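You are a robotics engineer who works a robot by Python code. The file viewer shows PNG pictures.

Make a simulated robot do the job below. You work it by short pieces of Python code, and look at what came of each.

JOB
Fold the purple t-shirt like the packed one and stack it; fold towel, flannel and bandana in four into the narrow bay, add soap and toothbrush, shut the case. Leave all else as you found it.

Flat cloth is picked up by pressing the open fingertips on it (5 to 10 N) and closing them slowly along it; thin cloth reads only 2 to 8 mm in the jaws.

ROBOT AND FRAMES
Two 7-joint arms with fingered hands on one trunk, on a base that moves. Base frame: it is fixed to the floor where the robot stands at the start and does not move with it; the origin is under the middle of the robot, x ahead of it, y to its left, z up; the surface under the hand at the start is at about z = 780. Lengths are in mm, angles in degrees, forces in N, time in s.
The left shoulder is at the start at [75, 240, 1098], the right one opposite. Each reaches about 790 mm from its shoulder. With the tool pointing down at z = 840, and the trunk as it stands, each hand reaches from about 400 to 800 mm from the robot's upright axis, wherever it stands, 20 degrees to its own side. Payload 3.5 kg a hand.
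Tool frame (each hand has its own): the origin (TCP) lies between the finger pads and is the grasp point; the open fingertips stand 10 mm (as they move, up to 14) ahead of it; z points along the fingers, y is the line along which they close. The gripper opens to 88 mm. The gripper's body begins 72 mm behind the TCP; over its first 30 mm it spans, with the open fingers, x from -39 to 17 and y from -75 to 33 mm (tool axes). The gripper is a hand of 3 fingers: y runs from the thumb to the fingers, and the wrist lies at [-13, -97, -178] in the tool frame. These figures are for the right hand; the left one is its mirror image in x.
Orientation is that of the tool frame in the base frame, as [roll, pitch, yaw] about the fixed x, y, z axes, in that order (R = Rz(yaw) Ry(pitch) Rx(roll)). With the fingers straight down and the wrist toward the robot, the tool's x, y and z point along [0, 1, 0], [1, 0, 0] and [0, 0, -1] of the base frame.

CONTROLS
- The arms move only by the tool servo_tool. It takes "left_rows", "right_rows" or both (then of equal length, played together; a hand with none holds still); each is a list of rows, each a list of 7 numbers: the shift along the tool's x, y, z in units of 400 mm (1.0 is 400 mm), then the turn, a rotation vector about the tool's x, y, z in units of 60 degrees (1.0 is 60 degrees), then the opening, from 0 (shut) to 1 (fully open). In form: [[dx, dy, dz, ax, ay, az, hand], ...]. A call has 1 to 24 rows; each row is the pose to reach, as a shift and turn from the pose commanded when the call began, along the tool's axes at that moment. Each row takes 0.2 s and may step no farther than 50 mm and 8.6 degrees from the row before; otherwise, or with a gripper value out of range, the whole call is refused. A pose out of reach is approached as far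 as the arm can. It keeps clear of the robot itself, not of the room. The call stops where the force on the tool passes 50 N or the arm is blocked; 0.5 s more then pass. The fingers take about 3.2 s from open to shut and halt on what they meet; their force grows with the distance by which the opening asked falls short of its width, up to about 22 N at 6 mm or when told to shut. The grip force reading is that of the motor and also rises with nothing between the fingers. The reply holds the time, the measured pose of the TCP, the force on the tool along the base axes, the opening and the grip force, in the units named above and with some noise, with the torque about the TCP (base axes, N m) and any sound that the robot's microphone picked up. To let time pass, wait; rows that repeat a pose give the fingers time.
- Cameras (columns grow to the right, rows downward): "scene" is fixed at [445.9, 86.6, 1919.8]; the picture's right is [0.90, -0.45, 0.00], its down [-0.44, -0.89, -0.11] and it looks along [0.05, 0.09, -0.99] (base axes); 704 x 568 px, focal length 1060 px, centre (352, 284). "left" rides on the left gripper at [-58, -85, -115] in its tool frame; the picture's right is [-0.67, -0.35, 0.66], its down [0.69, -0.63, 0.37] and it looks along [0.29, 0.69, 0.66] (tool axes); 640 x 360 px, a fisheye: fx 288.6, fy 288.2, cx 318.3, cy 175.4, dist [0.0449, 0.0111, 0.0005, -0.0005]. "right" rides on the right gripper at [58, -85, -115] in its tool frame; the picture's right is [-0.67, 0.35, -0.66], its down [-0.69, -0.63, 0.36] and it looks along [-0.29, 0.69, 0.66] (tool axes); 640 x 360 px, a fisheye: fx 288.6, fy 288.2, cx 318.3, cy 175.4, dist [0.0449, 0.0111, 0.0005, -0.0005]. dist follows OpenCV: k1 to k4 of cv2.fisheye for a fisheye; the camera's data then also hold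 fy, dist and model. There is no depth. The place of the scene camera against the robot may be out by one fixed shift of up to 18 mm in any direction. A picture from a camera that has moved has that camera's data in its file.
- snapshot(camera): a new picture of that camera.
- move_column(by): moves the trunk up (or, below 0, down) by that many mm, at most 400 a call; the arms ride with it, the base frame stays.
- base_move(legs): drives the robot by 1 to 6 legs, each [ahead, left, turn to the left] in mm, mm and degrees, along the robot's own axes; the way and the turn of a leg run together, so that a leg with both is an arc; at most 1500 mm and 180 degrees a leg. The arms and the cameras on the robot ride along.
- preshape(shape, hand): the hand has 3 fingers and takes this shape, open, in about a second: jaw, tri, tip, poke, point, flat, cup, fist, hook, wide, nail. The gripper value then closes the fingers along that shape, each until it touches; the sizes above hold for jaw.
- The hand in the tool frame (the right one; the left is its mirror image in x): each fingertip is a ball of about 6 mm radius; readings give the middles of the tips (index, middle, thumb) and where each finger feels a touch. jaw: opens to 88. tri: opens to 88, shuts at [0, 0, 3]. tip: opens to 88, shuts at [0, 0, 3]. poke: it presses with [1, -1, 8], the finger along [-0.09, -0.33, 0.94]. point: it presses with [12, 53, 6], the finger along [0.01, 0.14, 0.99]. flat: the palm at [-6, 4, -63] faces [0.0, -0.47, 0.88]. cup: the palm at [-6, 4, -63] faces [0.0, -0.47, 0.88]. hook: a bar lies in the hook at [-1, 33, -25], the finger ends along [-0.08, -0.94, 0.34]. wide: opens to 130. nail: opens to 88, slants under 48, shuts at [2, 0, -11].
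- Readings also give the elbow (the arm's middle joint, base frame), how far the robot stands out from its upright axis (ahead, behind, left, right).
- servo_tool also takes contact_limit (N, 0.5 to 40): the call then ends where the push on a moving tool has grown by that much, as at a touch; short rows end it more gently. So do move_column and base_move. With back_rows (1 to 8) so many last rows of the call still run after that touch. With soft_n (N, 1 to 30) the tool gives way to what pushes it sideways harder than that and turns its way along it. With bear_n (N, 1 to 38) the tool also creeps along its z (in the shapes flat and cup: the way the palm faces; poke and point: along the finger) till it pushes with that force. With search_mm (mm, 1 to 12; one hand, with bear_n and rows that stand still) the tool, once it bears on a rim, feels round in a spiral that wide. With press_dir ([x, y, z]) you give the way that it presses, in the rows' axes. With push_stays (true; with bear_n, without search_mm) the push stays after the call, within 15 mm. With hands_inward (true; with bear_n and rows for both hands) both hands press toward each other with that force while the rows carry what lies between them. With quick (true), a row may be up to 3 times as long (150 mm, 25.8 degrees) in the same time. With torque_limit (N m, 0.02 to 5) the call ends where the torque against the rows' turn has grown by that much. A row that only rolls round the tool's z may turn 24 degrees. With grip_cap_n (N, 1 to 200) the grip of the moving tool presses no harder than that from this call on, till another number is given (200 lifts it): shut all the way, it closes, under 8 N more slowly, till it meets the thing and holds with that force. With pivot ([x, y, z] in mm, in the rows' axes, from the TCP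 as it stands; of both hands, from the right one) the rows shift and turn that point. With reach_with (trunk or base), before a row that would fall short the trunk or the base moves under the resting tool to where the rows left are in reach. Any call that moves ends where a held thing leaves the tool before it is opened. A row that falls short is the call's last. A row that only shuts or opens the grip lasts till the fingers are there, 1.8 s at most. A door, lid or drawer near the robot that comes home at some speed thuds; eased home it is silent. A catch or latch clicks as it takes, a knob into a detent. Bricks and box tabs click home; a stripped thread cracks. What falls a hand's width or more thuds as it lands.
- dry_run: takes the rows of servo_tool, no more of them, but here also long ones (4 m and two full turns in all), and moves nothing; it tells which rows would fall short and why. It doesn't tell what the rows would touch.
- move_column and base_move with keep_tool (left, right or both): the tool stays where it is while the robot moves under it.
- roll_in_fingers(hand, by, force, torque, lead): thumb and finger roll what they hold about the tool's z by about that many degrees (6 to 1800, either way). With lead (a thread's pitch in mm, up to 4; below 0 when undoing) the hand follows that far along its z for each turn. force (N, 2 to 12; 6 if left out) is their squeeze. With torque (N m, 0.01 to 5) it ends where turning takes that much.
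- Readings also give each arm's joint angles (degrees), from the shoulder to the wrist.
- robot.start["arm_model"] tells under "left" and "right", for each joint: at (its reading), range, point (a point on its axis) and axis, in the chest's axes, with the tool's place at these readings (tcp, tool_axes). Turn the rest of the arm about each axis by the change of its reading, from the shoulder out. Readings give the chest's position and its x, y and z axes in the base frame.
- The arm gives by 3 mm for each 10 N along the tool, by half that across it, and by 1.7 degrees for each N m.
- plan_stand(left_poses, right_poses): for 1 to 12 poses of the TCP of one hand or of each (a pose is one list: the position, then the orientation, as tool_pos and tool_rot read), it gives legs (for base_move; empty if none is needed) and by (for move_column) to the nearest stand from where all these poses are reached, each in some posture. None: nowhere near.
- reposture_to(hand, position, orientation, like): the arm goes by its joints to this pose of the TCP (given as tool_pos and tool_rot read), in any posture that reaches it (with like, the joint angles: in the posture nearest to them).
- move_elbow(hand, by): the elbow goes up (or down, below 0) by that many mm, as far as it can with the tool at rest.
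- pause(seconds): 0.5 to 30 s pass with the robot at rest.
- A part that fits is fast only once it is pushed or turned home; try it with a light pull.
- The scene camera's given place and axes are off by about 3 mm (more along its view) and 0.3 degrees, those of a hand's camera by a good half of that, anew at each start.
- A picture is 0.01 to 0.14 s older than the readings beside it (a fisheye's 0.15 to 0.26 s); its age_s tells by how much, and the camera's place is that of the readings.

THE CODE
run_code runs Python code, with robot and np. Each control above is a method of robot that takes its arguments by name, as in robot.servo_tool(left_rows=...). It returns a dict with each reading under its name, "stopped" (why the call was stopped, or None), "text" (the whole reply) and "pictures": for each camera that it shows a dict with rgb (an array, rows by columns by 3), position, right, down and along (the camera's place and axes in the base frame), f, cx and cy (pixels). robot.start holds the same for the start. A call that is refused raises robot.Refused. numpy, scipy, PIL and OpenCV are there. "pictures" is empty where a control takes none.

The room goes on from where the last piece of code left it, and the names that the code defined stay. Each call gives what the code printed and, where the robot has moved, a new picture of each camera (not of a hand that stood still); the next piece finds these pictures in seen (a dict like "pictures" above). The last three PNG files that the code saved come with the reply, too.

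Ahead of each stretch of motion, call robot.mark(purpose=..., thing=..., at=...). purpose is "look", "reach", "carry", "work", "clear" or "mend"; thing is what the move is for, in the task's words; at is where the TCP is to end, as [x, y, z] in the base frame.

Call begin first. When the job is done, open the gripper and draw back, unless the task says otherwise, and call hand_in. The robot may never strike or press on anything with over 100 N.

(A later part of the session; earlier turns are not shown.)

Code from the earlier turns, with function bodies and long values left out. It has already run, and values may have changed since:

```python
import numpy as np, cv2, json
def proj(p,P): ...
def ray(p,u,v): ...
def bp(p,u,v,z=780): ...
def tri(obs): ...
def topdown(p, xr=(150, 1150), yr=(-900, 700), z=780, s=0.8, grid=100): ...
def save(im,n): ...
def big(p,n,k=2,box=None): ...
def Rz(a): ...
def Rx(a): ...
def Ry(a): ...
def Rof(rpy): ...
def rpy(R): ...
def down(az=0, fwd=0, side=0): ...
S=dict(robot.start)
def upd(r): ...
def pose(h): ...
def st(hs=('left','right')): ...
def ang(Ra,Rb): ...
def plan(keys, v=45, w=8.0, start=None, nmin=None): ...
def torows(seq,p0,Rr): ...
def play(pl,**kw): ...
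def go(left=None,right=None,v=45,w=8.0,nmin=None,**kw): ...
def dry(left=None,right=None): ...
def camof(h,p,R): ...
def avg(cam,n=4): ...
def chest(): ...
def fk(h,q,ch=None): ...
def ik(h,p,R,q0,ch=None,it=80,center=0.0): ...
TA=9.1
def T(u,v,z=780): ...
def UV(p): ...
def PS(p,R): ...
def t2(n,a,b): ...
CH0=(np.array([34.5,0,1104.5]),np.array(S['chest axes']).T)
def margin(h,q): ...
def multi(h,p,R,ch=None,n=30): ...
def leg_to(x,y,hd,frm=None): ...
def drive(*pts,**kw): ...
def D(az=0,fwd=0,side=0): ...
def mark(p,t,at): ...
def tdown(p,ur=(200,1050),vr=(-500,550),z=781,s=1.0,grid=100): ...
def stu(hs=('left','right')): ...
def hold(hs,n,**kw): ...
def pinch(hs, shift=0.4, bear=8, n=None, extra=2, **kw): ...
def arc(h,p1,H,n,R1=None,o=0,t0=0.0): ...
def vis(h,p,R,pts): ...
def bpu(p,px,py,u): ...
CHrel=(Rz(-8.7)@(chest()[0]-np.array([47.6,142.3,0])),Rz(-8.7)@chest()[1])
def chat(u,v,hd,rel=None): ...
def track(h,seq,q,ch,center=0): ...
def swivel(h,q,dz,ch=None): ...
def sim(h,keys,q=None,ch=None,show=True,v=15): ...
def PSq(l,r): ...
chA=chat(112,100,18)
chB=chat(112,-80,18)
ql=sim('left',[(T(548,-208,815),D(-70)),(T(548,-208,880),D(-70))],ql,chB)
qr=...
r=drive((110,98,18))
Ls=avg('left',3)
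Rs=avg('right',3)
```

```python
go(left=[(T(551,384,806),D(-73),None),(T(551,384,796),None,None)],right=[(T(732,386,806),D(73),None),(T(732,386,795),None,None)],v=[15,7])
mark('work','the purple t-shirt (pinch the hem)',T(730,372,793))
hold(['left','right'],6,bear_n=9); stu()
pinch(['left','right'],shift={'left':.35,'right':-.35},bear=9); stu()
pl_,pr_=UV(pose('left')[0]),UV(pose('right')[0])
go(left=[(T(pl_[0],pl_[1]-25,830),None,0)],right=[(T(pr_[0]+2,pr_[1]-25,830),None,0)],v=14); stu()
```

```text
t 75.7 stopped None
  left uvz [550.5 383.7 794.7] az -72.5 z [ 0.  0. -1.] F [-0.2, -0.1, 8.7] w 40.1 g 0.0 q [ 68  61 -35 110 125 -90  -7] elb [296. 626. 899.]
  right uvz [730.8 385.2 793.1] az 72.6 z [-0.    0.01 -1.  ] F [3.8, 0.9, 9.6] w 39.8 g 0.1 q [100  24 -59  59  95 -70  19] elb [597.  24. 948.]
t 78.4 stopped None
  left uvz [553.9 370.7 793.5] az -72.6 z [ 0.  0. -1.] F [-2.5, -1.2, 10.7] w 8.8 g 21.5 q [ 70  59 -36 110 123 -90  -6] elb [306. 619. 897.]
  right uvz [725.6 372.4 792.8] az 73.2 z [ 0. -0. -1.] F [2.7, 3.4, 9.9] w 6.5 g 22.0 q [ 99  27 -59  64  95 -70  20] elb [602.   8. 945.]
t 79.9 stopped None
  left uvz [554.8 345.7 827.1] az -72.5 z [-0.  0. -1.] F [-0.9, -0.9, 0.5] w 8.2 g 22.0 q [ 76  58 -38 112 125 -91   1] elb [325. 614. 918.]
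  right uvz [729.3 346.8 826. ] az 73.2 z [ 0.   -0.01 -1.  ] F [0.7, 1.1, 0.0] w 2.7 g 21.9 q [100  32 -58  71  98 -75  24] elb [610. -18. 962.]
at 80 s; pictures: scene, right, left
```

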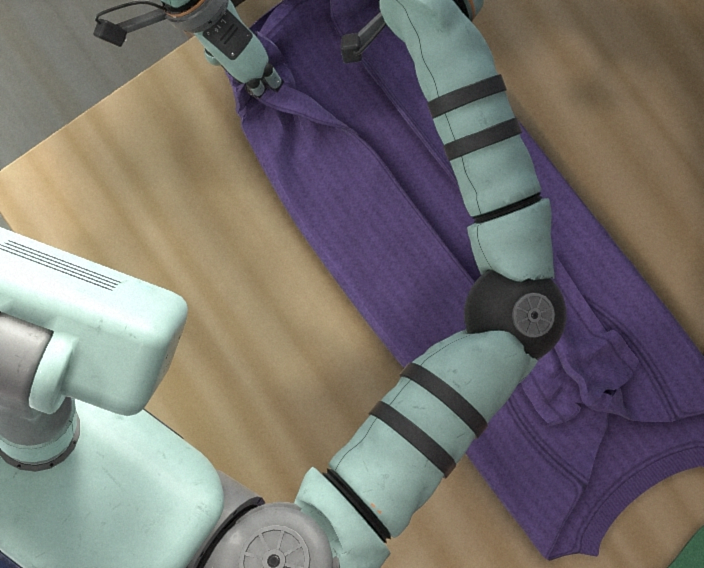

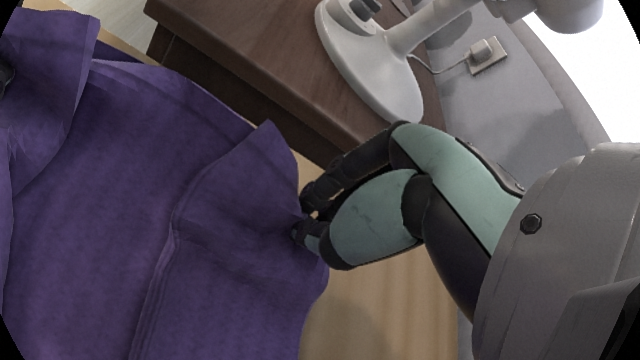

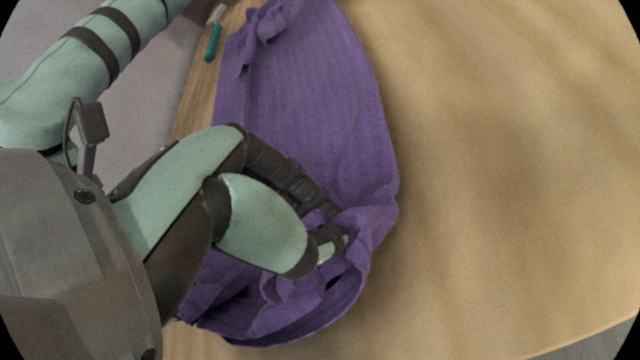

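```python
mark('work','the purple t-shirt (fold the hem to the collar)',T(772,-196,815))
go(left=[(T(535,280,892),None,0),(T(523,177,992),None,0)],right=[(T(755,280,892),None,0),(T(771,177,992),None,0)],v=28); stu()
M1=avg('scene',1)
b=UV(S['robot x, y, heading'][:2]+[0]); hd=S['robot x, y, heading'][2]-TA
drive((b[0],b[1]-170,hd)); stu()
save(M1['rgb'],'a.png')
```

```text
t 82.6 stopped None
  left uvz [522.8 175.3 991. ] az -72.6 z [-0.    0.01 -1.  ] F [-0.1, -2.1, 3.7] w 8.2 g 22.0 q [113  42 -47 109 132 -93  34] elb [ 425.  516. 1047.]
  right uvz [770.4 174.3 990.7] az 73.2 z [-0. -0. -1.] F [-1.1, 0.2, 0.5] w 2.7 g 22.1 q [107  58 -48  77 127 -97  20] elb [ 608. -136. 1041.]
base uv [108.9 -73.6] 18.2 None
t 84.6 stopped None
  left uvz [522.5   3.  991.1] az -72.6 z [-0.    0.01 -1.  ] F [2.0, -2.3, 1.9] w 8.2 g 22.1 q [113  42 -47 109 132 -93  34] elb [ 426.  345. 1047.]
  right uvz [770.2   2.1 990.7] az 73.1 z [-0. -0. -1.] F [0.1, 0.5, -0.6] w 2.7 g 22.7 q [107  58 -48  77 127 -97  20] elb [ 608. -307. 1041.]
at 85 s; pictures: scene, right, left, a.png
```

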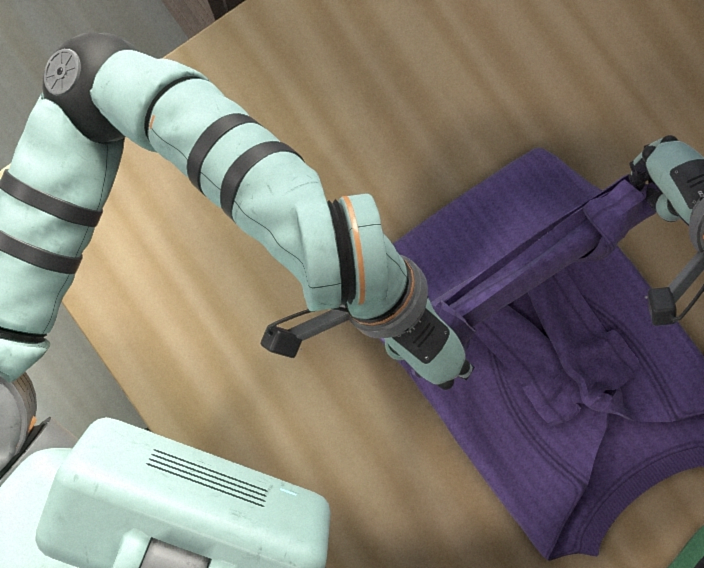

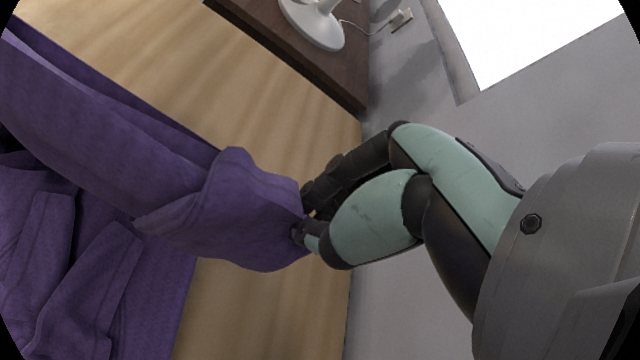

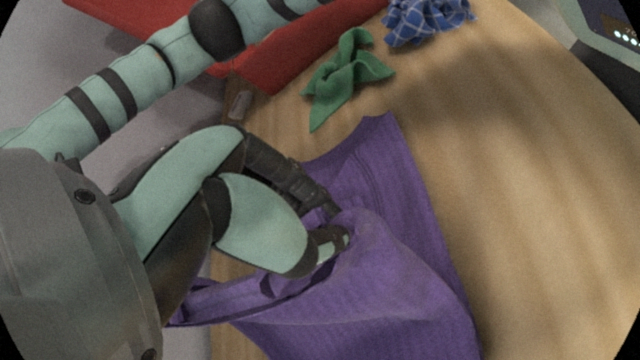

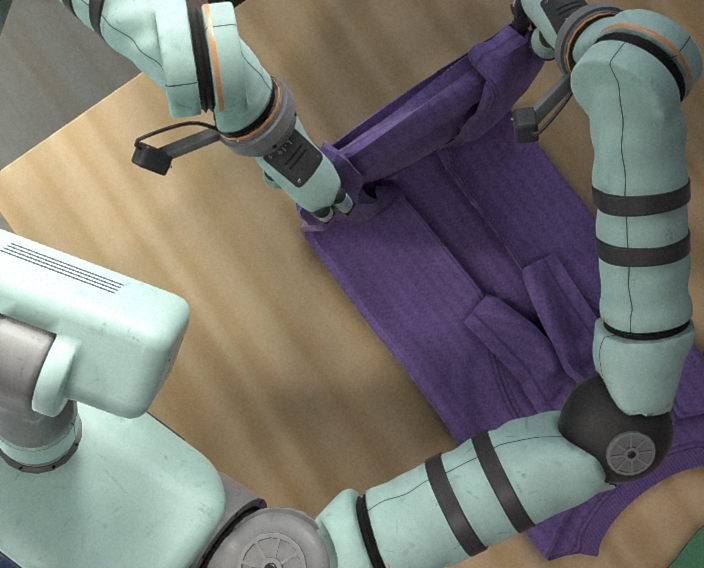

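```python
print('fold far corner',UV(bp(seen['scene'],540,148,792)),'collar',UV(bp(seen['scene'],598,555,782)),'shoulder',UV(bp(seen['scene'],550,560,784)))
go(left=[(T(523,-110,905),None,0),(T(524,-172,845),None,0)],right=[(T(771,-110,905),None,0),(T(770,-172,845),None,0)],v=[25,18]); stu()
save(tdown(avg('scene',2),(400,900),(-400,250),z=790,s=1.7,grid=50),'a.png')
```

```text
fold far corner [775.8 114.2 792. ] collar [ 567.9 -270.3  782. ] shoulder [ 523.6 -244.6  784. ]
t 87.9 stopped None
  left uvz [ 523.8 -170.6  845. ] az -72.6 z [-0.    0.01 -1.  ] F [1.6, -0.6, 1.8] w 8.2 g 22.3 q [108  12 -63  98  98 -80  41] elb [472. 204. 967.]
  right uvz [ 769.8 -170.4  845.3] az 73.2 z [-0. -0. -1.] F [-0.2, 0.4, 2.0] w 2.7 g 21.8 q [ 70  82 -36  95 128 -79  -5] elb [ 539. -456.  977.]
at 88 s; pictures: scene, right, left, a.png
```

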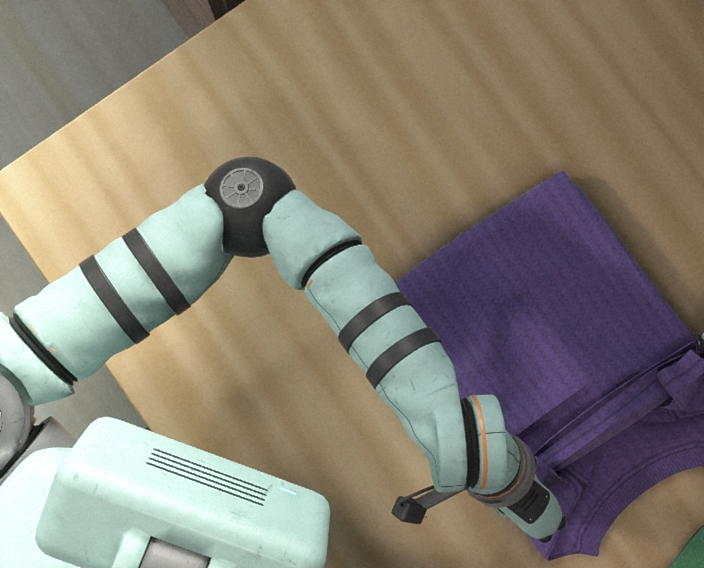

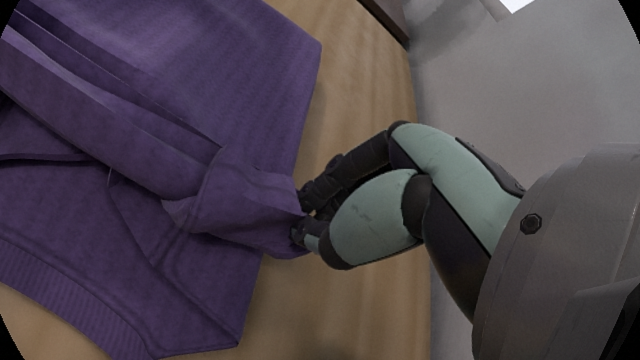

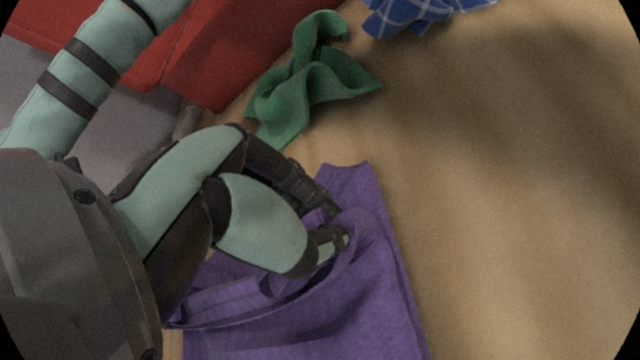

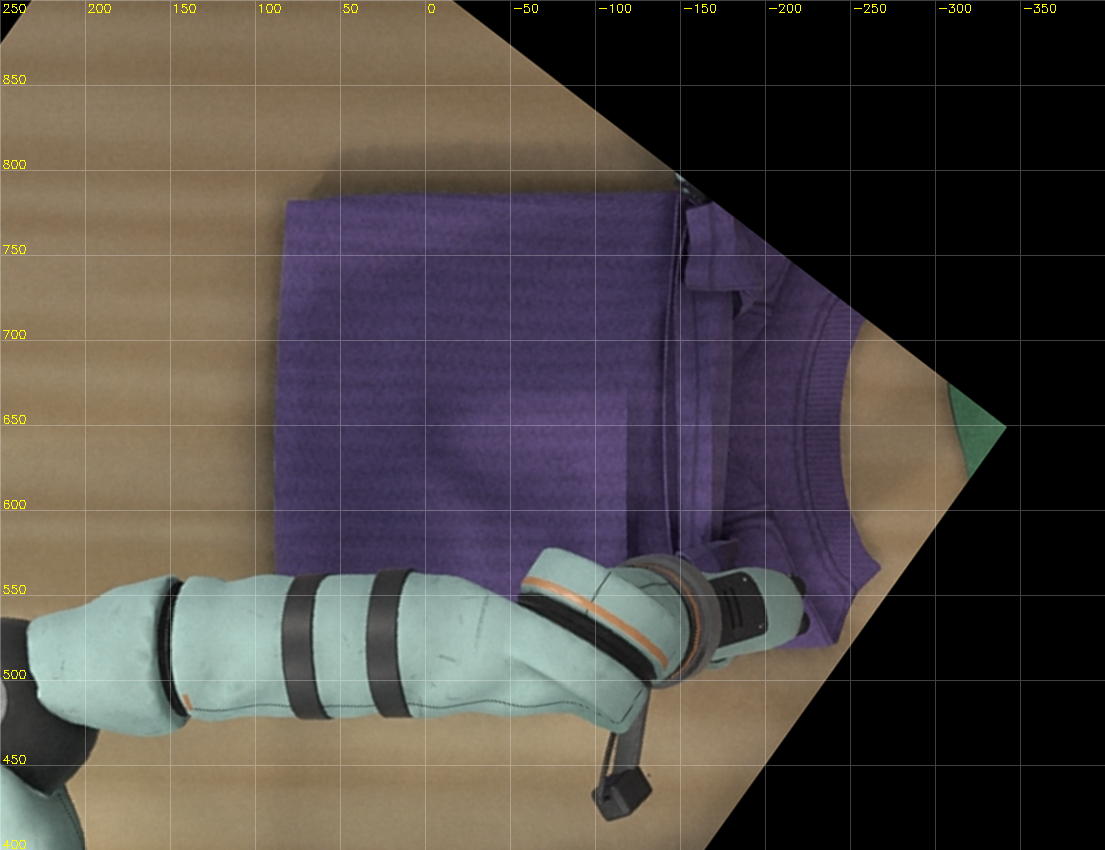

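```python
go(left=[(T(526,-200,826),None,0),(T(527,-216,810),None,0)],right=[(T(768,-200,826),None,0),(T(767,-216,810),None,0)],v=14); stu()
mark('clear','the purple t-shirt',T(765,-205,890))
go(left=[(T(528,-220,811),None,.3),(T(528,-222,840),None,.4),(T(528,-205,890),None,.45)],right=[(T(765,-220,811),None,.3),(T(765,-222,840),None,.4),(T(765,-205,890),None,.45)],v=[10,15,30],nmin=[5,2,2]); stu()
save(tdown(avg('scene',2),(400,900),(-400,250),z=790,s=1.7,grid=50),'a.png')
```

```text
t 90.0 stopped None
  left uvz [ 526.9 -216.8  810.2] az -72.6 z [-0.    0.01 -1.  ] F [0.4, -2.5, 4.5] w 8.2 g 22.3 q [106   3 -66  89  92 -76  38] elb [468. 160. 948.]
  right uvz [ 766.9 -216.1  809.5] az 73.2 z [-0. -0. -1.] F [-0.7, 1.3, 1.1] w 2.7 g 21.8 q [ 59  86 -32  95 130 -74 -15] elb [ 514. -480.  974.]
t 93.8 stopped None
  left uvz [ 527.6 -203.9  890.4] az -72.6 z [-0.    0.01 -1.  ] F [-1.4, -0.7, 3.4] w 38.8 g 0.1 q [115   7 -59  90 103 -82  41] elb [ 473.  168. 1001.]
  right uvz [ 765.  -204.   890.1] az 73.1 z [ 0. -0. -1.] F [2.4, 0.5, 0.5] w 39.1 g 0.0 q [ 71  88 -32  94 136 -85  -5] elb [ 524. -470. 1001.]
at 94 s; pictures: scene, right, left, a.png
```

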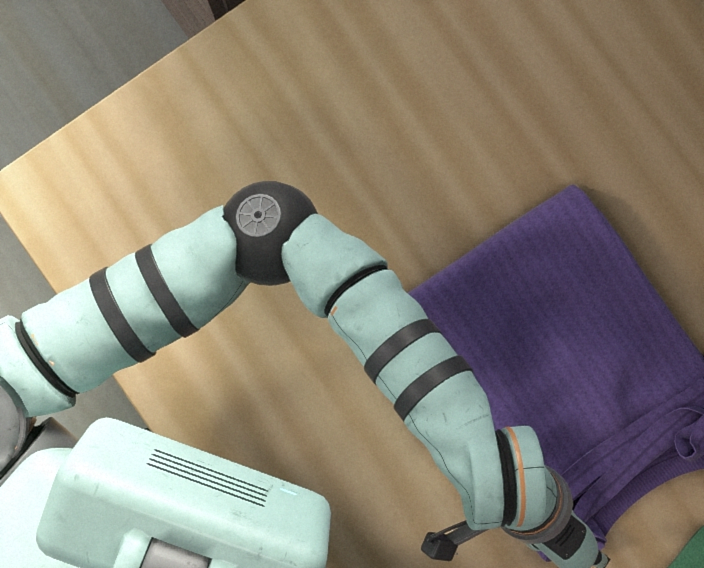

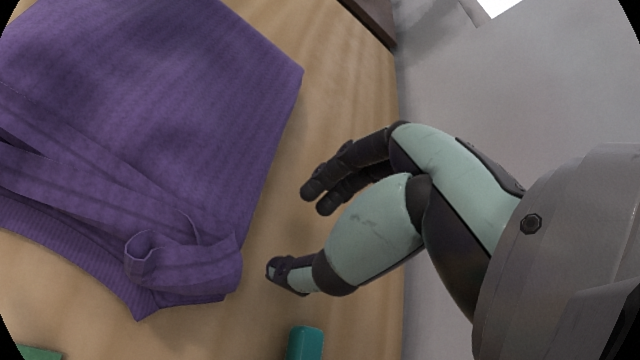

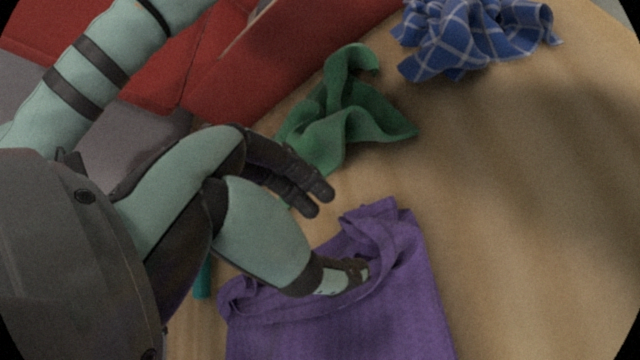

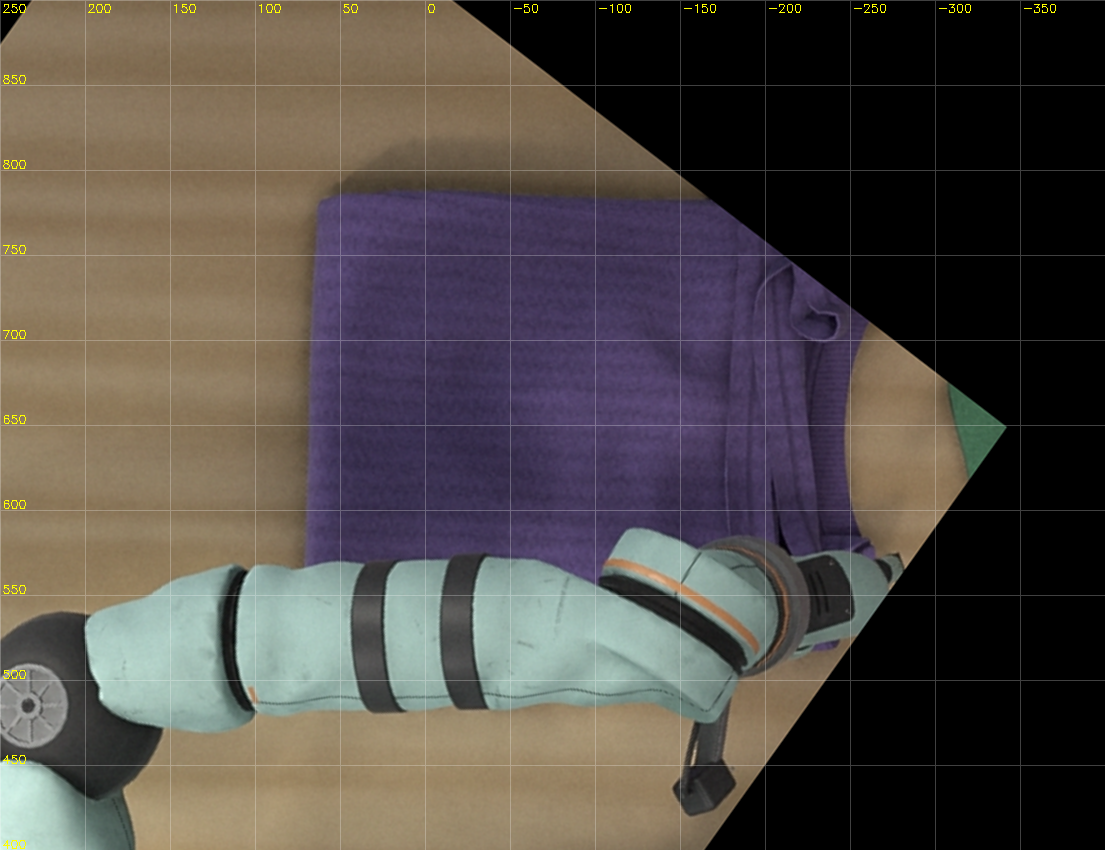

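```python
def pair(c,phi,z,fw=0,w=115,dl=-30,dr=0):
    a=np.radians(phi); d=np.array([-np.sin(a),np.cos(a)])*w; Tl=Rz(phi+TA)@Ry(-fw)@Rz(-phi-TA)
    return (T(c[0]+d[0],c[1]+d[1],z),Tl@D(phi+dl)),(T(c[0]-d[0],c[1]-d[1],z),Tl@D(phi+dr))
def sim2(prs,ql,qr,ch,show=True):
    return sim('left',[p[0] for p in prs],ql,ch,show),sim('right',[p[1] for p in prs],qr,ch,show)
for b in[(109,-74,18.2),(112,-220,25),(112,-300,30)]:
    print(b); ch=chat(*b)
    ql,qr=sim2([pair((650,40),90,870),pair((650,45),90,797),pair((640,-80),75,1100,15)],None,None,ch)
```

```text
(109, -74, 18.2)
  left [535.  40. 870.] q [ 161.   22. -114.  109.  137.  -89.  169.] err 0 elb [ 373.  166. 1223.] minz 1008 wr [ 476.  -38. 1048.]
  left [535.  45. 797.] q [ 161.   11. -124.  110.  129.  -72.  169.] err 0 elb [ 384.  120. 1201.] minz 1201 wr [476. -32. 975.]
  left [ 529.  -50. 1100.] q [ 167.   17.  -86.   78.  161. -148.  167.] err 10 elb [ 345.  127. 1242.] minz 1208 wr [ 438. -144. 1249.]
  right [765.  40. 870.] q [ 94.  48. -46.  72. 122. -91.  -3.] err 0 elb [ 613. -277.  965.] minz 965 wr [ 777.  -57. 1048.]
  right [765.  45. 797.] q [ 86.  45. -46.  73. 115. -83.  -9.] err 0 elb [ 607. -277.  924.] minz 924 wr [778. -52. 975.]
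  right [ 751. -110. 1100.] q [103.  76. -34.  80. 143. -99.  12.] err 0 elb [ 569. -396. 1057.] minz 930 wr [ 727. -248. 1246.]
(112, -220, 25)
  left [535.  40. 870.] q [ 140.   44. -101.  118.  121. -109.  169.] err 0 elb [ 350.  197. 1157.] minz 1007 wr [ 476.  -38. 1048.]
  left [535.  45. 797.] q [ 143.   36. -117.  118.  108.  -89.  169.] err 0 elb [ 369.  160. 1160.] minz 1155 wr [476. -33. 975.]
  left [ 529.  -50. 1100.] q [ 167.   35.  -92.   95.  148. -131.  149.] err 0 elb [ 292.   94. 1261.] minz 1169 wr [ 440. -152. 1252.]
  right [765.  40. 870.] q [101.  36. -48.  56. 115. -87.  -2.] err 0 elb [ 626. -290.  977.] minz 971 wr [ 778.  -57. 1048.]
  right [765.  45. 797.] q [ 94.  33. -49.  55. 109. -79.  -8.] err 0 elb [ 622. -290.  938.] minz 938 wr [778. -52. 975.]
  right [ 751. -110. 1100.] q [108.  68. -39.  81. 129. -92.  22.] err 0 elb [ 620. -442. 1063.] minz 941 wr [ 727. -248. 1246.]
(112, -300, 30)
  left [535.  40. 870.] q [ 130.   51.  -94.  115.  113. -112.  157.] err 0 elb [ 298.  177. 1120.] minz 1007 wr [ 475.  -38. 1048.]
  left [535.  45. 797.] q [ 121.   48.  -97.  116.  102. -108.  160.] err 0 elb [ 315.  183. 1075.] minz 1075 wr [475. -33. 975.]
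  left [ 529.  -50. 1100.] q [ 159.   42.  -87.   99.  138. -130.  141.] err 0 elb [ 269.   79. 1239.] minz 1084 wr [ 440. -152. 1252.]
  right [765.  40. 870.] q [106.  29. -48.  39. 112. -85.  -7.] err 0 elb [ 612. -285.  992.] minz 973 wr [ 778.  -57. 1048.]
  right [765.  45. 797.] q [100.  26. -49.  38. 108. -77. -13.] err 0 elb [ 609. -284.  954.] minz 954 wr [778. -52. 975.]
  right [ 751. -110. 1100.] q [111.  64. -41.  78. 122. -91.  26.] err 0 elb [ 639. -456. 1069.] minz 955 wr [ 727. -248. 1246.]
at 94 s; pictures: none, as the robot has not moved
```

```python
CH100=CHrel
kw=dict(dl=-35)
ch=chat(112,-320,32)
ql,qr=sim2([pair((650,40),90,870,**kw),pair((650,45),90,797,**kw),pair((635,-40),82,960,10,**kw)],None,None,ch)
ch=chat(112,-320,32,CH0)
ql,qr=sim2([pair((635,-40),82,1060,10,**kw),pair((570,-70),55,1270,30,**kw)],ql,qr,ch)
for b in[(60,-610,-20),(90,-610,-20),(60,-610,-28)]:
    print(b); ch=chat(*b,CH0)
    sim2([pair((650,-880),0,1270,35,**kw),pair((745,-897),0,1165,35,**kw),pair((570,-897),0,985,5,**kw),pair((402,-897),0,818,-25,**kw)],ql,qr,ch)
```

```text
left [535.  40. 870.] q [ 125.   53.  -89.  114.  108. -110.  148.] err 0 elb [ 278.  176. 1101.] minz 1006 wr [ 469.  -32. 1048.]
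  left [535.  45. 797.] q [ 117.   50.  -92.  115.   96. -107.  150.] err 0 elb [ 290.  182. 1056.] minz 1056 wr [469. -27. 975.]
  left [521. -24. 960.] q [ 142.   46.  -89.  115.  122. -120.  150.] err 0 elb [ 285.  120. 1173.] minz 1066 wr [ 441. -116. 1122.]
  right [765.  40. 870.] q [107.  28. -48.  35. 111. -84.  -8.] err 0 elb [ 609. -284.  995.] minz 974 wr [ 778.  -57. 1048.]
  right [765.  45. 797.] q [100.  25. -49.  34. 108. -76. -14.] err 0 elb [ 606. -282.  958.] minz 958 wr [778. -52. 975.]
  right [749. -56. 960.] q [ 98.  56. -44.  80. 113. -80.  17.] err 0 elb [ 654. -430. 1002.] minz 957 wr [ 744. -183. 1118.]
  left [ 521.  -24. 1060.] q [ 127.   43.  -89.  109.  113. -115.  142.] err 0 elb [ 261.  102. 1274.] minz 1274 wr [ 441. -116. 1222.]
  left [ 476.   -4. 1270.] q [ 135.   60.  -68.  113.  111. -117.  101.] err 0 elb [ 171.  135. 1316.] minz 1280 wr [ 335.  -90. 1388.]
  right [ 749.  -56. 1060.] q [ 91.  46. -47.  65. 112. -77.   7.] err 0 elb [ 614. -421. 1121.] minz 1121 wr [ 744. -183. 1218.]
  right [ 664. -136. 1270.] q [106.  70. -46. 103.  97. -82.  65.] err 0 elb [ 595. -526. 1220.] minz 1125 wr [ 576. -285. 1375.]
(60, -610, -20)
  left [ 650. -765. 1270.] q [ 122.   49.  -64.   90.   85. -101.   76.] err 0 elb [ 492. -433. 1267.] minz 1267 wr [ 489. -699. 1374.]
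  left [ 745. -782. 1165.] q [109.  45. -67.  81.  66. -81.  68.] err 0 elb [ 518. -445. 1200.] minz 1200 wr [ 584. -716. 1269.]
  left [ 570. -782.  985.] q [100.  45. -72. 109.  86. -95. 101.] err 0 elb [ 528. -432. 1151.] minz 1151 wr [ 482. -716. 1156.]
  left [ 402. -782.  818.] q [ 82.  35. -78. 116.  82. -85. 115.] err 0 elb [ 519. -451. 1038.] minz 1038 wr [ 412. -716. 1010.]
  right [ 650. -995. 1270.] q [103.  59. -46.  79.  85. -68.  46.] err 0 elb [  247. -1092.  1197.] minz 1197 wr [  469. -1008.  1360.]
  right [  745. -1012.  1165.] q [ 97.  45. -48.  59.  75. -50.  31.] err 0 elb [  298. -1056.  1148.] minz 1148 wr [  563. -1024.  1255.]
  right [  570. -1012.   985.] q [ 80.  67. -55.  99.  90. -72.  53.] err 0 elb [  196. -1137.  1114.] minz 1114 wr [  458. -1025.  1154.]
  right [  402. -1012.   818.] q [ 67.  75. -67. 113.  98. -80.  59.] err 0 elb [  142. -1156.  1086.] minz 1086 wr [  389. -1025.  1020.]
(90, -610, -20)
  left [ 650. -765. 1270.] q [ 125.   50.  -65.   95.   89. -105.   83.] err 0 elb [ 516. -430. 1277.] minz 1277 wr [ 489. -699. 1374.]
  left [ 745. -782. 1165.] q [110.  46. -68.  88.  68. -87.  74.] err 0 elb [ 546. -438. 1206.] minz 1206 wr [ 584. -716. 1269.]
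  left [ 570. -782.  985.] q [102.  44. -73. 113.  87. -98. 108.] err 0 elb [ 557. -438. 1160.] minz 1160 wr [ 482. -716. 1156.]
  left [ 402. -782.  818.] q [ 83.  32. -80. 119.  81. -87. 122.] err 0 elb [ 548. -465. 1038.] minz 1038 wr [ 412. -716. 1010.]
  right [ 650. -995. 1270.] q [102.  64. -45.  87.  86. -70.  50.] err 0 elb [  254. -1108.  1197.] minz 1197 wr [  469. -1008.  1360.]
  right [  745. -1012.  1165.] q [ 94.  51. -48.  70.  74. -53.  38.] err 0 elb [  305. -1081.  1143.] minz 1143 wr [  564. -1025.  1255.]
  right [  570. -1012.   985.] q [ 79.  73. -55. 106.  90. -72.  56.] err 0 elb [  200. -1148.  1121.] minz 1121 wr [  458. -1025.  1154.]
  right [  402. -1012.   818.] q [ 65.  80. -67. 119.  96. -78.  60.] err 0 elb [  148. -1162.  1095.] minz 1095 wr [  389. -1025.  1020.]
(60, -610, -28)
  left [ 650. -765. 1270.] q [ 122.   61.  -65.   99.   89. -106.   81.] err 0 elb [ 515. -434. 1267.] minz 1267 wr [ 489. -699. 1374.]
  left [ 745. -782. 1165.] q [107.  58. -67.  91.  68. -86.  73.] err 0 elb [ 542. -440. 1202.] minz 1202 wr [ 584. -716. 1269.]
  left [ 570. -782.  985.] q [ 98.  57. -73. 117.  87. -97. 107.] err 0 elb [ 551. -437. 1161.] minz 1161 wr [ 482. -716. 1156.]
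  left [ 402. -782.  818.] q [ 80.  45. -79. 123.  80. -85. 122.] err 0 elb [ 547. -465. 1047.] minz 1047 wr [ 412. -716. 1010.]
  right [ 650. -995. 1270.] q [108.  45. -47.  68.  84. -65.  39.] err 0 elb [  236. -1068.  1203.] minz 1203 wr [  469. -1008.  1360.]
  right [  745. -1012.  1165.] q [104.  29. -48.  39.  81. -45.  16.] err 0 elb [  292. -1010.  1161.] minz 1161 wr [  564. -1025.  1255.]
  right [  570. -1012.   985.] q [ 86.  53. -57.  89.  89. -73.  49.] err 0 elb [  191. -1119.  1105.] minz 1105 wr [  458. -1025.  1154.]
  right [  402. -1012.   818.] q [ 74.  62. -70. 105.  99. -84.  57.] err 0 elb [  132. -1144.  1069.] minz 1069 wr [  389. -1025.  1020.]
at 94 s; pictures: none, as the robot has not moved
```

```python
mark('reach','the folded purple t-shirt (fold end)',T(762,42,840))
r=drive((110,-312,31))
if not r['stopped']:
    go(left=[(T(545,-130,900),D(0),.42),(T(538,40,870),D(48),.4),(T(538,44,842),D(55),.4)],right=[(T(770,-130,900),D(88),.42),(T(762,38,870),D(90),.4),(T(762,42,842),D(90),.4)],v=[45,45,20])
stu()
Ls=avg('left',3); Rs=avg('right',3)
save(tdown(Ls,(450,750),(-120,160),z=795,s=3,grid=50),'a.png'); save(tdown(Rs,(550,850),(-120,160),z=795,s=3,grid=50),'b.png')
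save(tdown(avg('scene',2),(400,900),(-400,250),z=795,s=1.7,grid=50),'c.png')
```

```text
base uv [ 107.9 -310. ] 31.4 None
t 100.4 stopped None
  left uvz [538.5  43.7 842.3] az 54.9 z [-0. -0. -1.] F [0.3, -0.4, 3.8] w 35.4 g 0.1 q [ 125   52  -92  116  105 -109  151] elb [ 290.  184. 1094.]
  right uvz [762.2  42.1 841.6] az 89.7 z [-0. -0. -1.] F [0.9, 0.4, 2.0] w 36.0 g 0.0 q [102  31 -48  45 108 -82  -4] elb [ 621. -298.  972.]
at 100 s; pictures: scene, right, left, a.png, b.png, c.png
```

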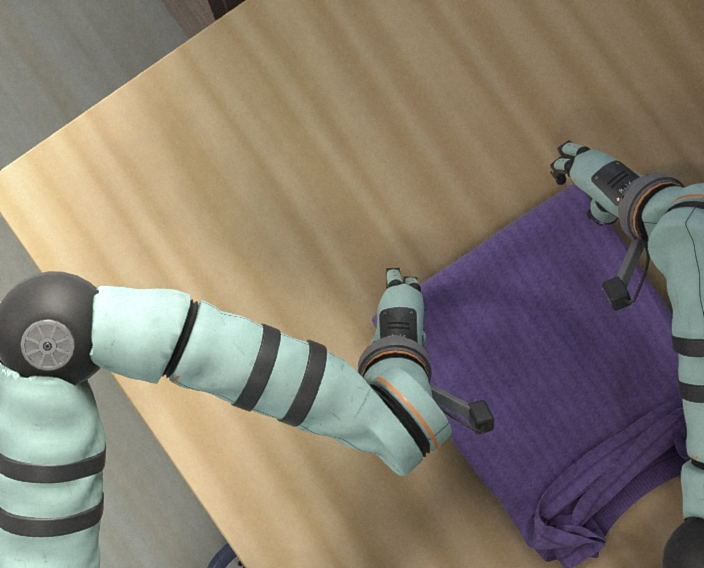

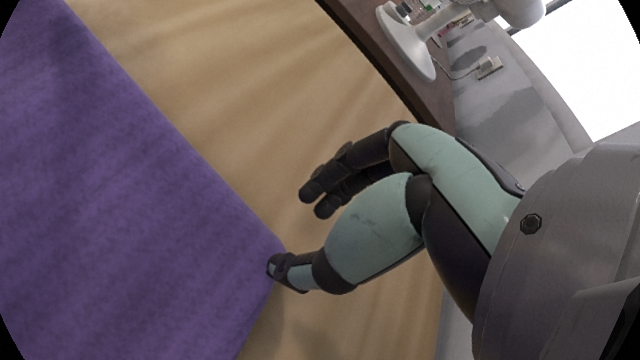

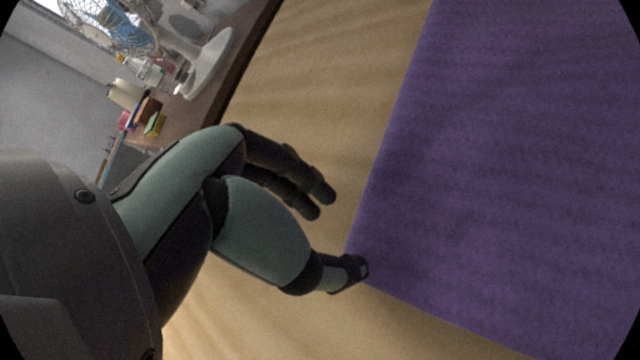

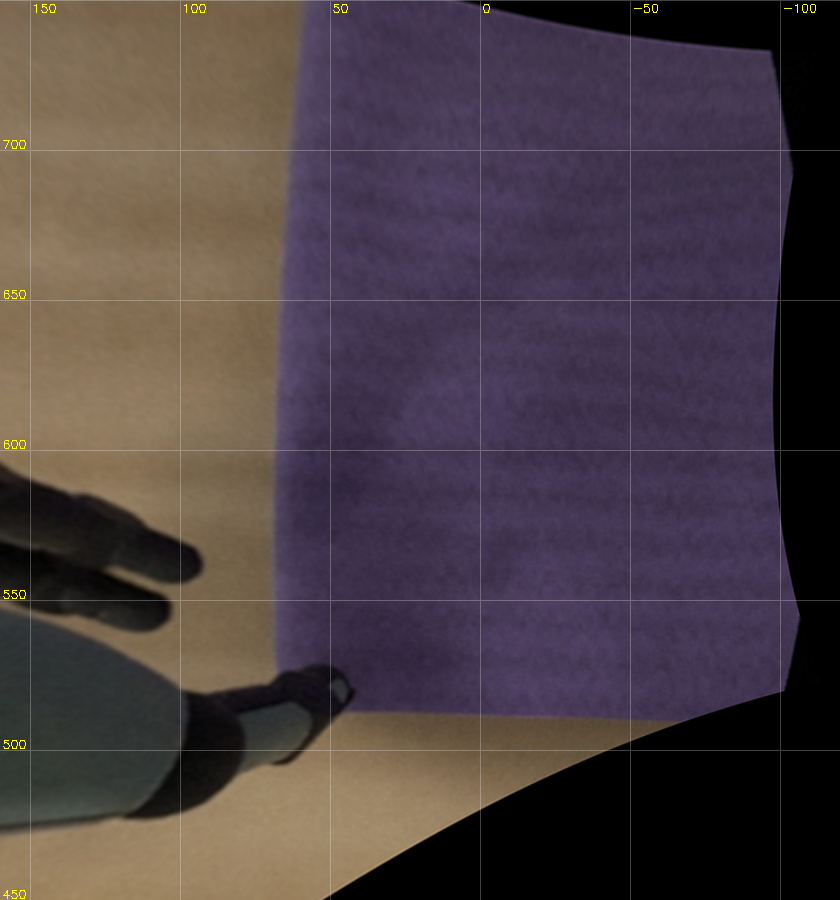

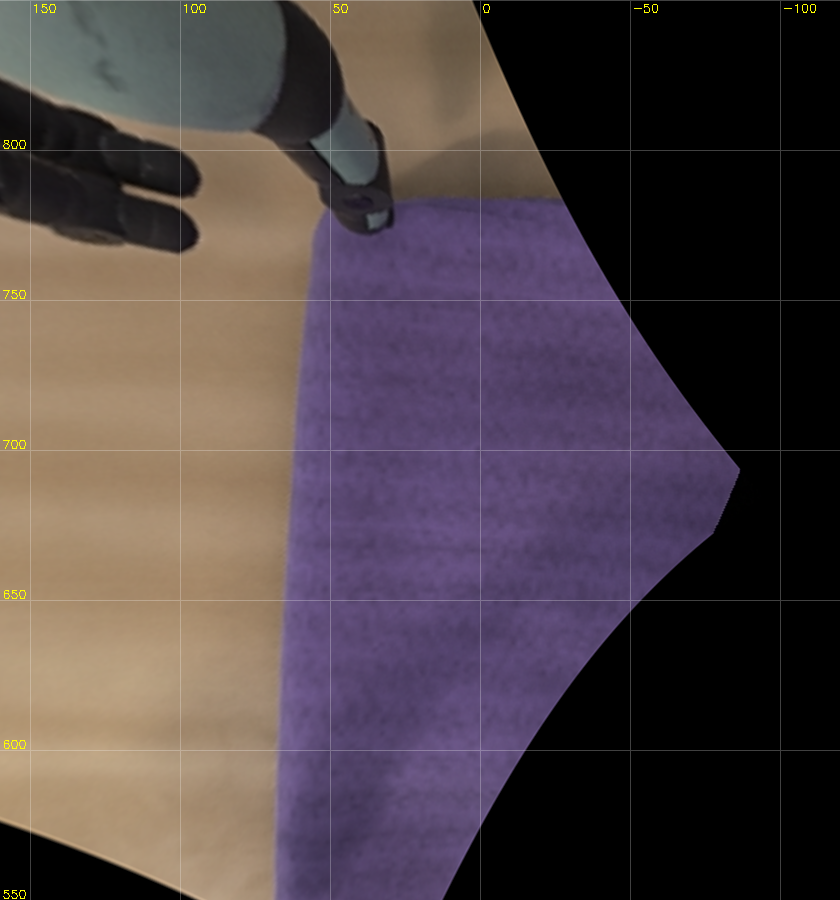

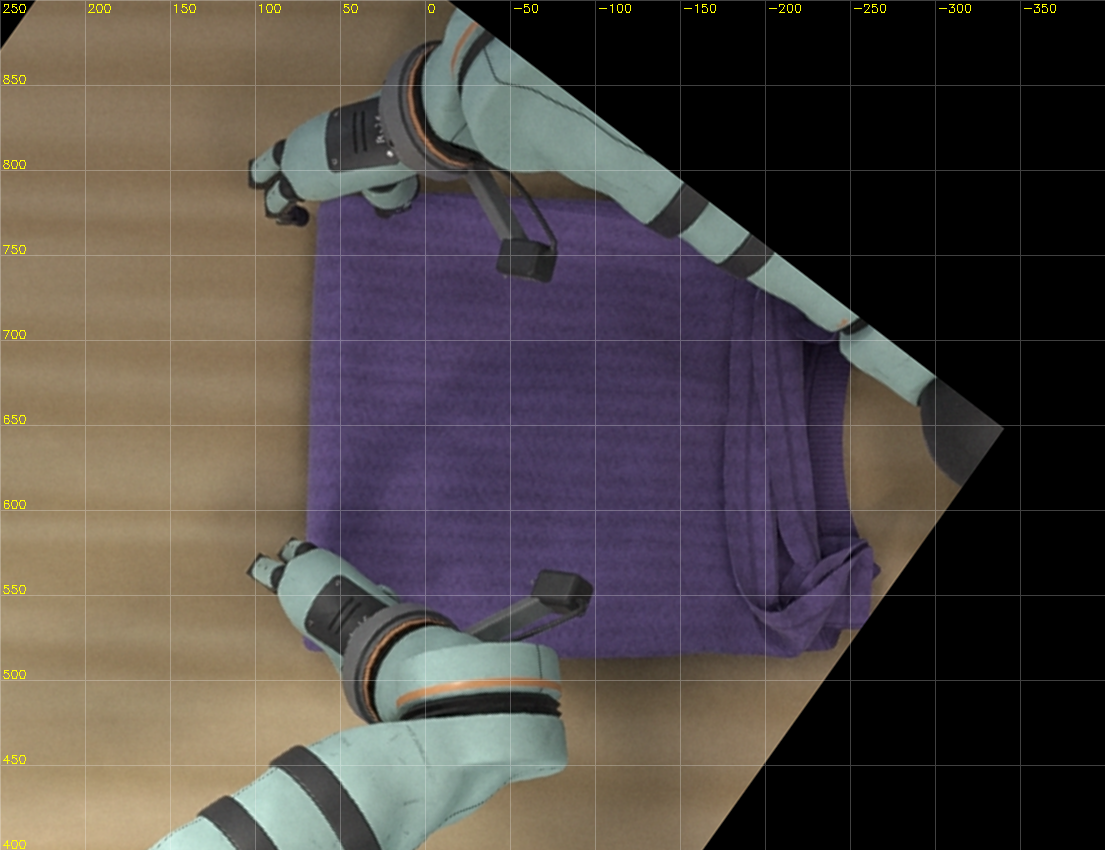

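```python
go(left=[(T(539,43,810),None,None),(T(539,43,798),None,None)],right=[(T(761,30,810),None,None),(T(761,30,798),None,None)],v=[17,7])
mark('carry','the folded purple t-shirt',T(761,28,795))
hold(['left','right'],6,bear_n=9); stu()
pinch(['left','right'],shift=-.15,bear=9); stu()
pl_,pr_=UV(pose('left')[0]),UV(pose('right')[0])
go(left=[(T(pl_[0],pl_[1]-22,850),None,0)],right=[(T(pr_[0],pr_[1]-18,850),None,0)],v=14); stu()
```

```text
t 103.1 stopped None
  left uvz [538.7  43.3 797.3] az 54.9 z [-0. -0. -1.] F [0.5, 0.6, 7.6] w 35.7 g 0.0 q [ 118   49  -93  116   98 -108  153] elb [ 301.  187. 1062.]
  right uvz [760.4  29.9 797.3] az 90.3 z [ 0. -0. -1.] F [-0.6, 1.4, 8.1] w 35.4 g 0.1 q [ 96  32 -48  50 106 -78  -6] elb [ 624. -314.  943.]
t 107.5 stopped None
  left uvz [535.6  39.  795.5] az 54.9 z [ 0. -0. -1.] F [0.0, -0.4, 7.6] w 8.2 g 21.6 q [ 119   49  -93  117   98 -108  155] elb [ 303.  184. 1062.]
  right uvz [759.8  25.5 794.1] az 90.3 z [-0.  0. -1.] F [-0.3, 3.7, 10.3] w 9.5 g 22.2 q [ 95  33 -48  52 106 -78  -6] elb [ 627. -321.  939.]
t 108.9 stopped None
  left uvz [536.2  16.5 847.4] az 54.9 z [-0. -0. -1.] F [3.3, -1.8, 1.8] w 7.1 g 21.6 q [ 127   48  -92  116  109 -111  156] elb [ 303.  168. 1102.]
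  right uvz [760.4   6.5 845.9] az 90.2 z [-0. -0. -1.] F [0.1, -0.9, 0.7] w 8.2 g 21.6 q [ 97  38 -47  58 110 -84   1] elb [ 637. -340.  962.]
at 109 s; pictures: scene, right, left
```

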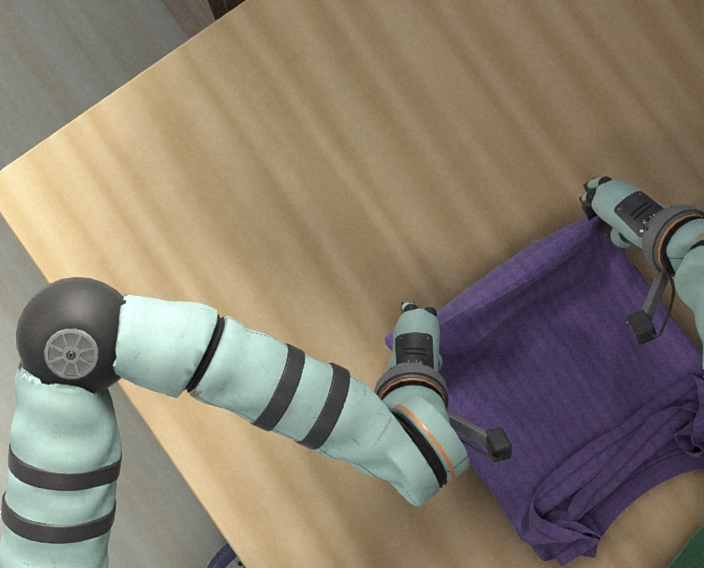

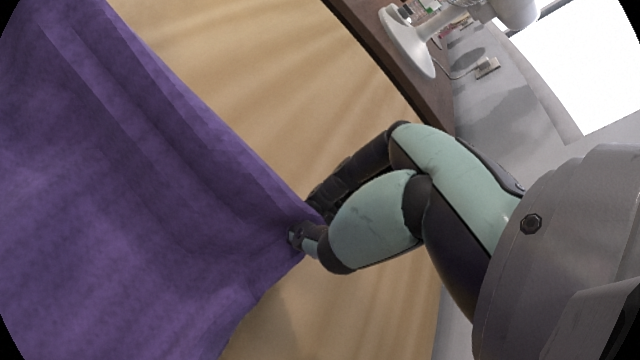

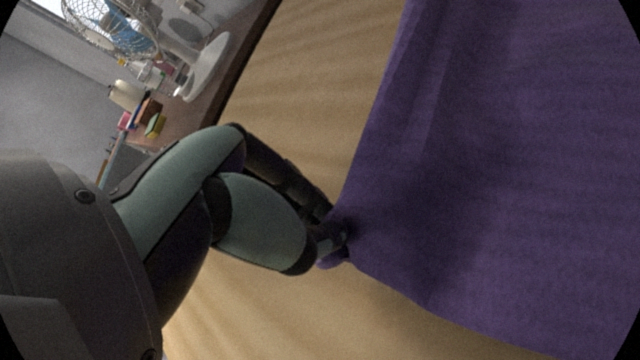

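```python
kw=dict(dl=-35,w=112)
def gop(prs,**k): return go(left=[p[0]+(0,) for p in prs],right=[p[1]+(0,) for p in prs],**k)
b=UV(S['robot x, y, heading'][:2]+[0]); hd=S['robot x, y, heading'][2]-TA
ql,qr=sim2([pair((648,-50),89,1000,5,**kw)],None,None,None)
sim2([pair((648,-50),89,1100,5,**kw),pair((635,-70),83,1190,15,**kw),pair((575,-70),55,1285,30,**kw)],ql,qr,chat(b[0],b[1],hd,CH0))
mark('carry','the folded purple t-shirt',T(667,-134,1285))
gop([pair((648,-50),89,1000,5,**kw)],v=22); stu()
r=upd(robot.move_column(by=100)); stu()
if not r['stopped']:
    gop([pair((635,-70),83,1190,15,**kw),pair((575,-70),55,1285,30,**kw)],v=25,w=5); stu()
```

```text
left [ 536.  -48. 1000.] q [ 149.   41.  -89.  104.  135. -122.  153.] err 0 elb [ 297.   94. 1200.] minz 1112 wr [ 468. -134. 1171.]
  right [ 760.  -52. 1000.] q [107.  50. -42.  64. 123. -97.  11.] err 0 elb [ 650. -384. 1029.] minz 966 wr [ 771. -164. 1169.]
  left [ 536.  -48. 1100.] q [ 134.   37.  -89.   97.  125. -117.  145.] err 0 elb [ 272.   74. 1298.] minz 1298 wr [ 468. -134. 1271.]
  left [ 524.  -56. 1190.] q [ 143.   37.  -87.   93.  131. -126.  137.] err 0 elb [ 249.   47. 1340.] minz 1305 wr [ 444. -163. 1343.]
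  left [ 483.   -6. 1285.] q [ 134.   56.  -64.  108.  112. -122.  102.] err 0 elb [ 189.  135. 1316.] minz 1316 wr [ 342.  -92. 1403.]
  right [ 760.  -52. 1100.] q [101.  38. -44.  42. 122. -94.  -4.] err 0 elb [ 592. -362. 1161.] minz 1161 wr [ 771. -164. 1269.]
  right [ 746.  -84. 1190.] q [101.  50. -40.  59. 122. -90.   8.] err 0 elb [ 603. -420. 1179.] minz 1162 wr [ 742. -224. 1337.]
  right [ 667. -134. 1285.] q [107.  69. -45. 100.  99. -83.  62.] err 0 elb [ 588. -516. 1222.] minz 1179 wr [ 578. -283. 1390.]
t 111.7 stopped None
  left uvz [ 535.3  -48.6 1000.7] az 53.9 z [-0.01  0.09 -1.  ] F [1.1, -0.8, 1.7] w 7.1 g 21.9 q [ 151   41  -90  104  135 -122  153] elb [ 290.   91. 1204.]
  right uvz [ 759.9  -51.9 1000.2] az 88.9 z [-0.01  0.09 -1.  ] F [0.7, 0.4, 0.3] w 8.2 g 22.0 q [107  50 -42  66 123 -97  12] elb [ 647. -386. 1030.]
t 113.5 stopped None
  left uvz [ 536.   -48.1 1099.1] az 54.0 z [-0.01  0.09 -1.  ] F [3.0, -1.9, 1.7] w 7.1 g 21.7 q [ 151   35 -109   97  128  -94  134] elb [ 240.   25. 1354.]
  right uvz [ 761.8  -51.4 1097.9] az 88.7 z [-0.02  0.08 -1.  ] F [0.5, 1.4, 0.5] w 8.2 g 22.3 q [  98   35  -30   44  112 -102    0] elb [ 591. -353. 1143.]
t 116.4 stopped None
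  left uvz [ 481.9   -5.8 1285.9] az 16.4 z [ 0.22  0.45 -0.87] F [0.4, -0.6, 2.4] w 7.1 g 21.9 q [ 151   60  -85  108  112 -104   96] elb [ 142.  112. 1357.]
  right uvz [ 664.2 -135.2 1286.1] az 55.4 z [ 0.22  0.46 -0.86] F [0.1, 2.3, 1.6] w 8.2 g 21.9 q [100  62 -29 100  98 -97  64] elb [ 601. -486. 1189.]
at 116 s; pictures: scene, right, left
```

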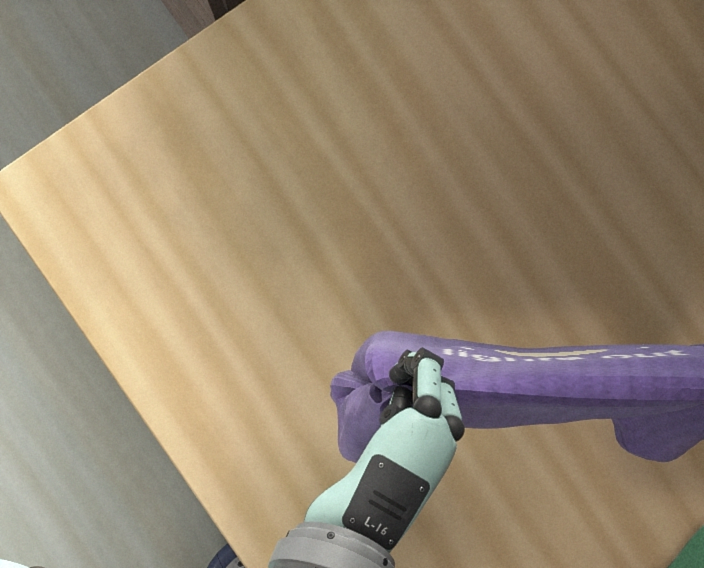

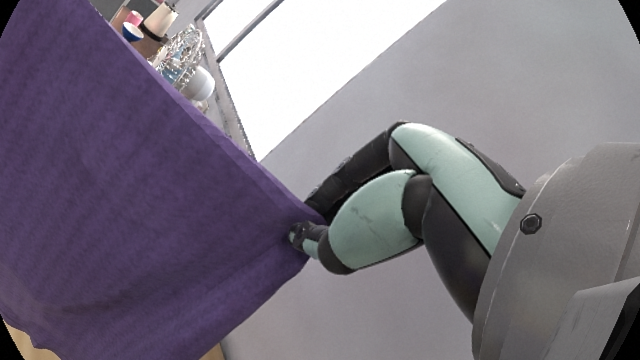

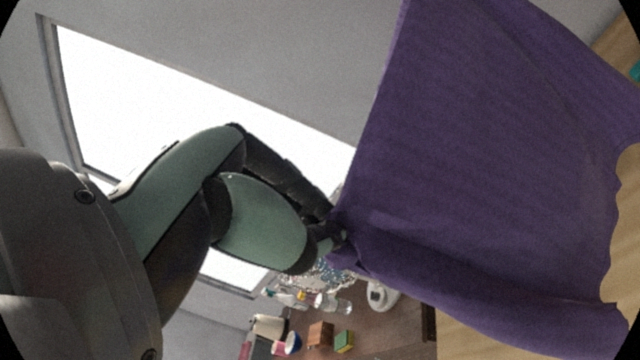

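```python
def bplane(p,px,py,off=0):
    a,b=pose('left')[0],pose('right')[0]; n=np.cross(b-a,[0,0,1]); n/=np.linalg.norm(n)
    if n@(a-chest()[0])<0: n=-n
    d=ray(p,px,py); t=((a+n*off-p['position'])@n)/(d@n); return UV(p['position']+t*d)
Lh=avg('left',3); big(Lh,'a.png',3,(300,0,640,360))
for uv in[(617,185),(612,240),(600,290),(627,320),(638,143)]: print(uv,bplane(Lh,*uv),bplane(Lh,*uv,-25))
ch=chat(70,-595,-16,CH0)
ql,qr=sim2([pair((660,-880),0,1280,35,**kw),pair((742,-897),0,1180,35,**kw),pair((570,-897),0,985,5,**kw),pair((402,-897),0,818,-25,**kw)],None,None,ch)
```

```text
(617, 185) [609.3 -96.3 950.2] [ 573.1 -101.2 1015.5]
(612, 240) [554.4 -57.3 942.5] [ 527.6  -68.9 1009.1]
(600, 290) [504.6 -21.9 946.4] [ 486.2  -39.5 1012.4]
(627, 320) [484.8  -7.8 793.6] [469.9 -27.9 885.6]
(638, 143) [ 690.6 -154.   866.5] [ 640.6 -149.2  946.1]
  left [ 660. -768. 1280.] q [135.  43. -81.  81.  89. -84.  73.] err 0 elb [ 457. -427. 1313.] minz 1313 wr [ 499. -702. 1384.]
  left [ 742. -785. 1180.] q [123.  38. -85.  73.  73. -70.  70.] err 0 elb [ 491. -448. 1253.] minz 1253 wr [ 581. -719. 1284.]
  left [ 570. -785.  985.] q [115.  38. -88. 102.  87. -79. 101.] err 0 elb [ 509. -439. 1213.] minz 1213 wr [ 482. -719. 1156.]
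  left [ 402. -785.  818.] q [ 98.  27. -92. 109.  83. -68. 115.] err 0 elb [ 518. -469. 1102.] minz 1103 wr [ 412. -719. 1010.]
  right [ 660. -992. 1280.] q [ 94.  57. -26.  80.  82. -82.  44.] err 0 elb [  291. -1072.  1163.] minz 1163 wr [  478. -1005.  1370.]
  right [  742. -1009.  1180.] q [ 88.  48. -28.  67.  71. -64.  30.] err 0 elb [  320. -1049.  1115.] minz 1115 wr [  560. -1022.  1270.]
  right [  570. -1009.   985.] q [ 62.  68. -32. 103.  90. -85.  53.] err 0 elb [  205. -1126.  1065.] minz 1065 wr [  458. -1022.  1154.]
  right [  402. -1009.   818.] q [ 44.  77. -41. 116.  98. -90.  58.] err 0 elb [  131. -1144.  1049.] minz 1049 wr [  389. -1022.  1020.]
at 118 s; pictures: a.png
```

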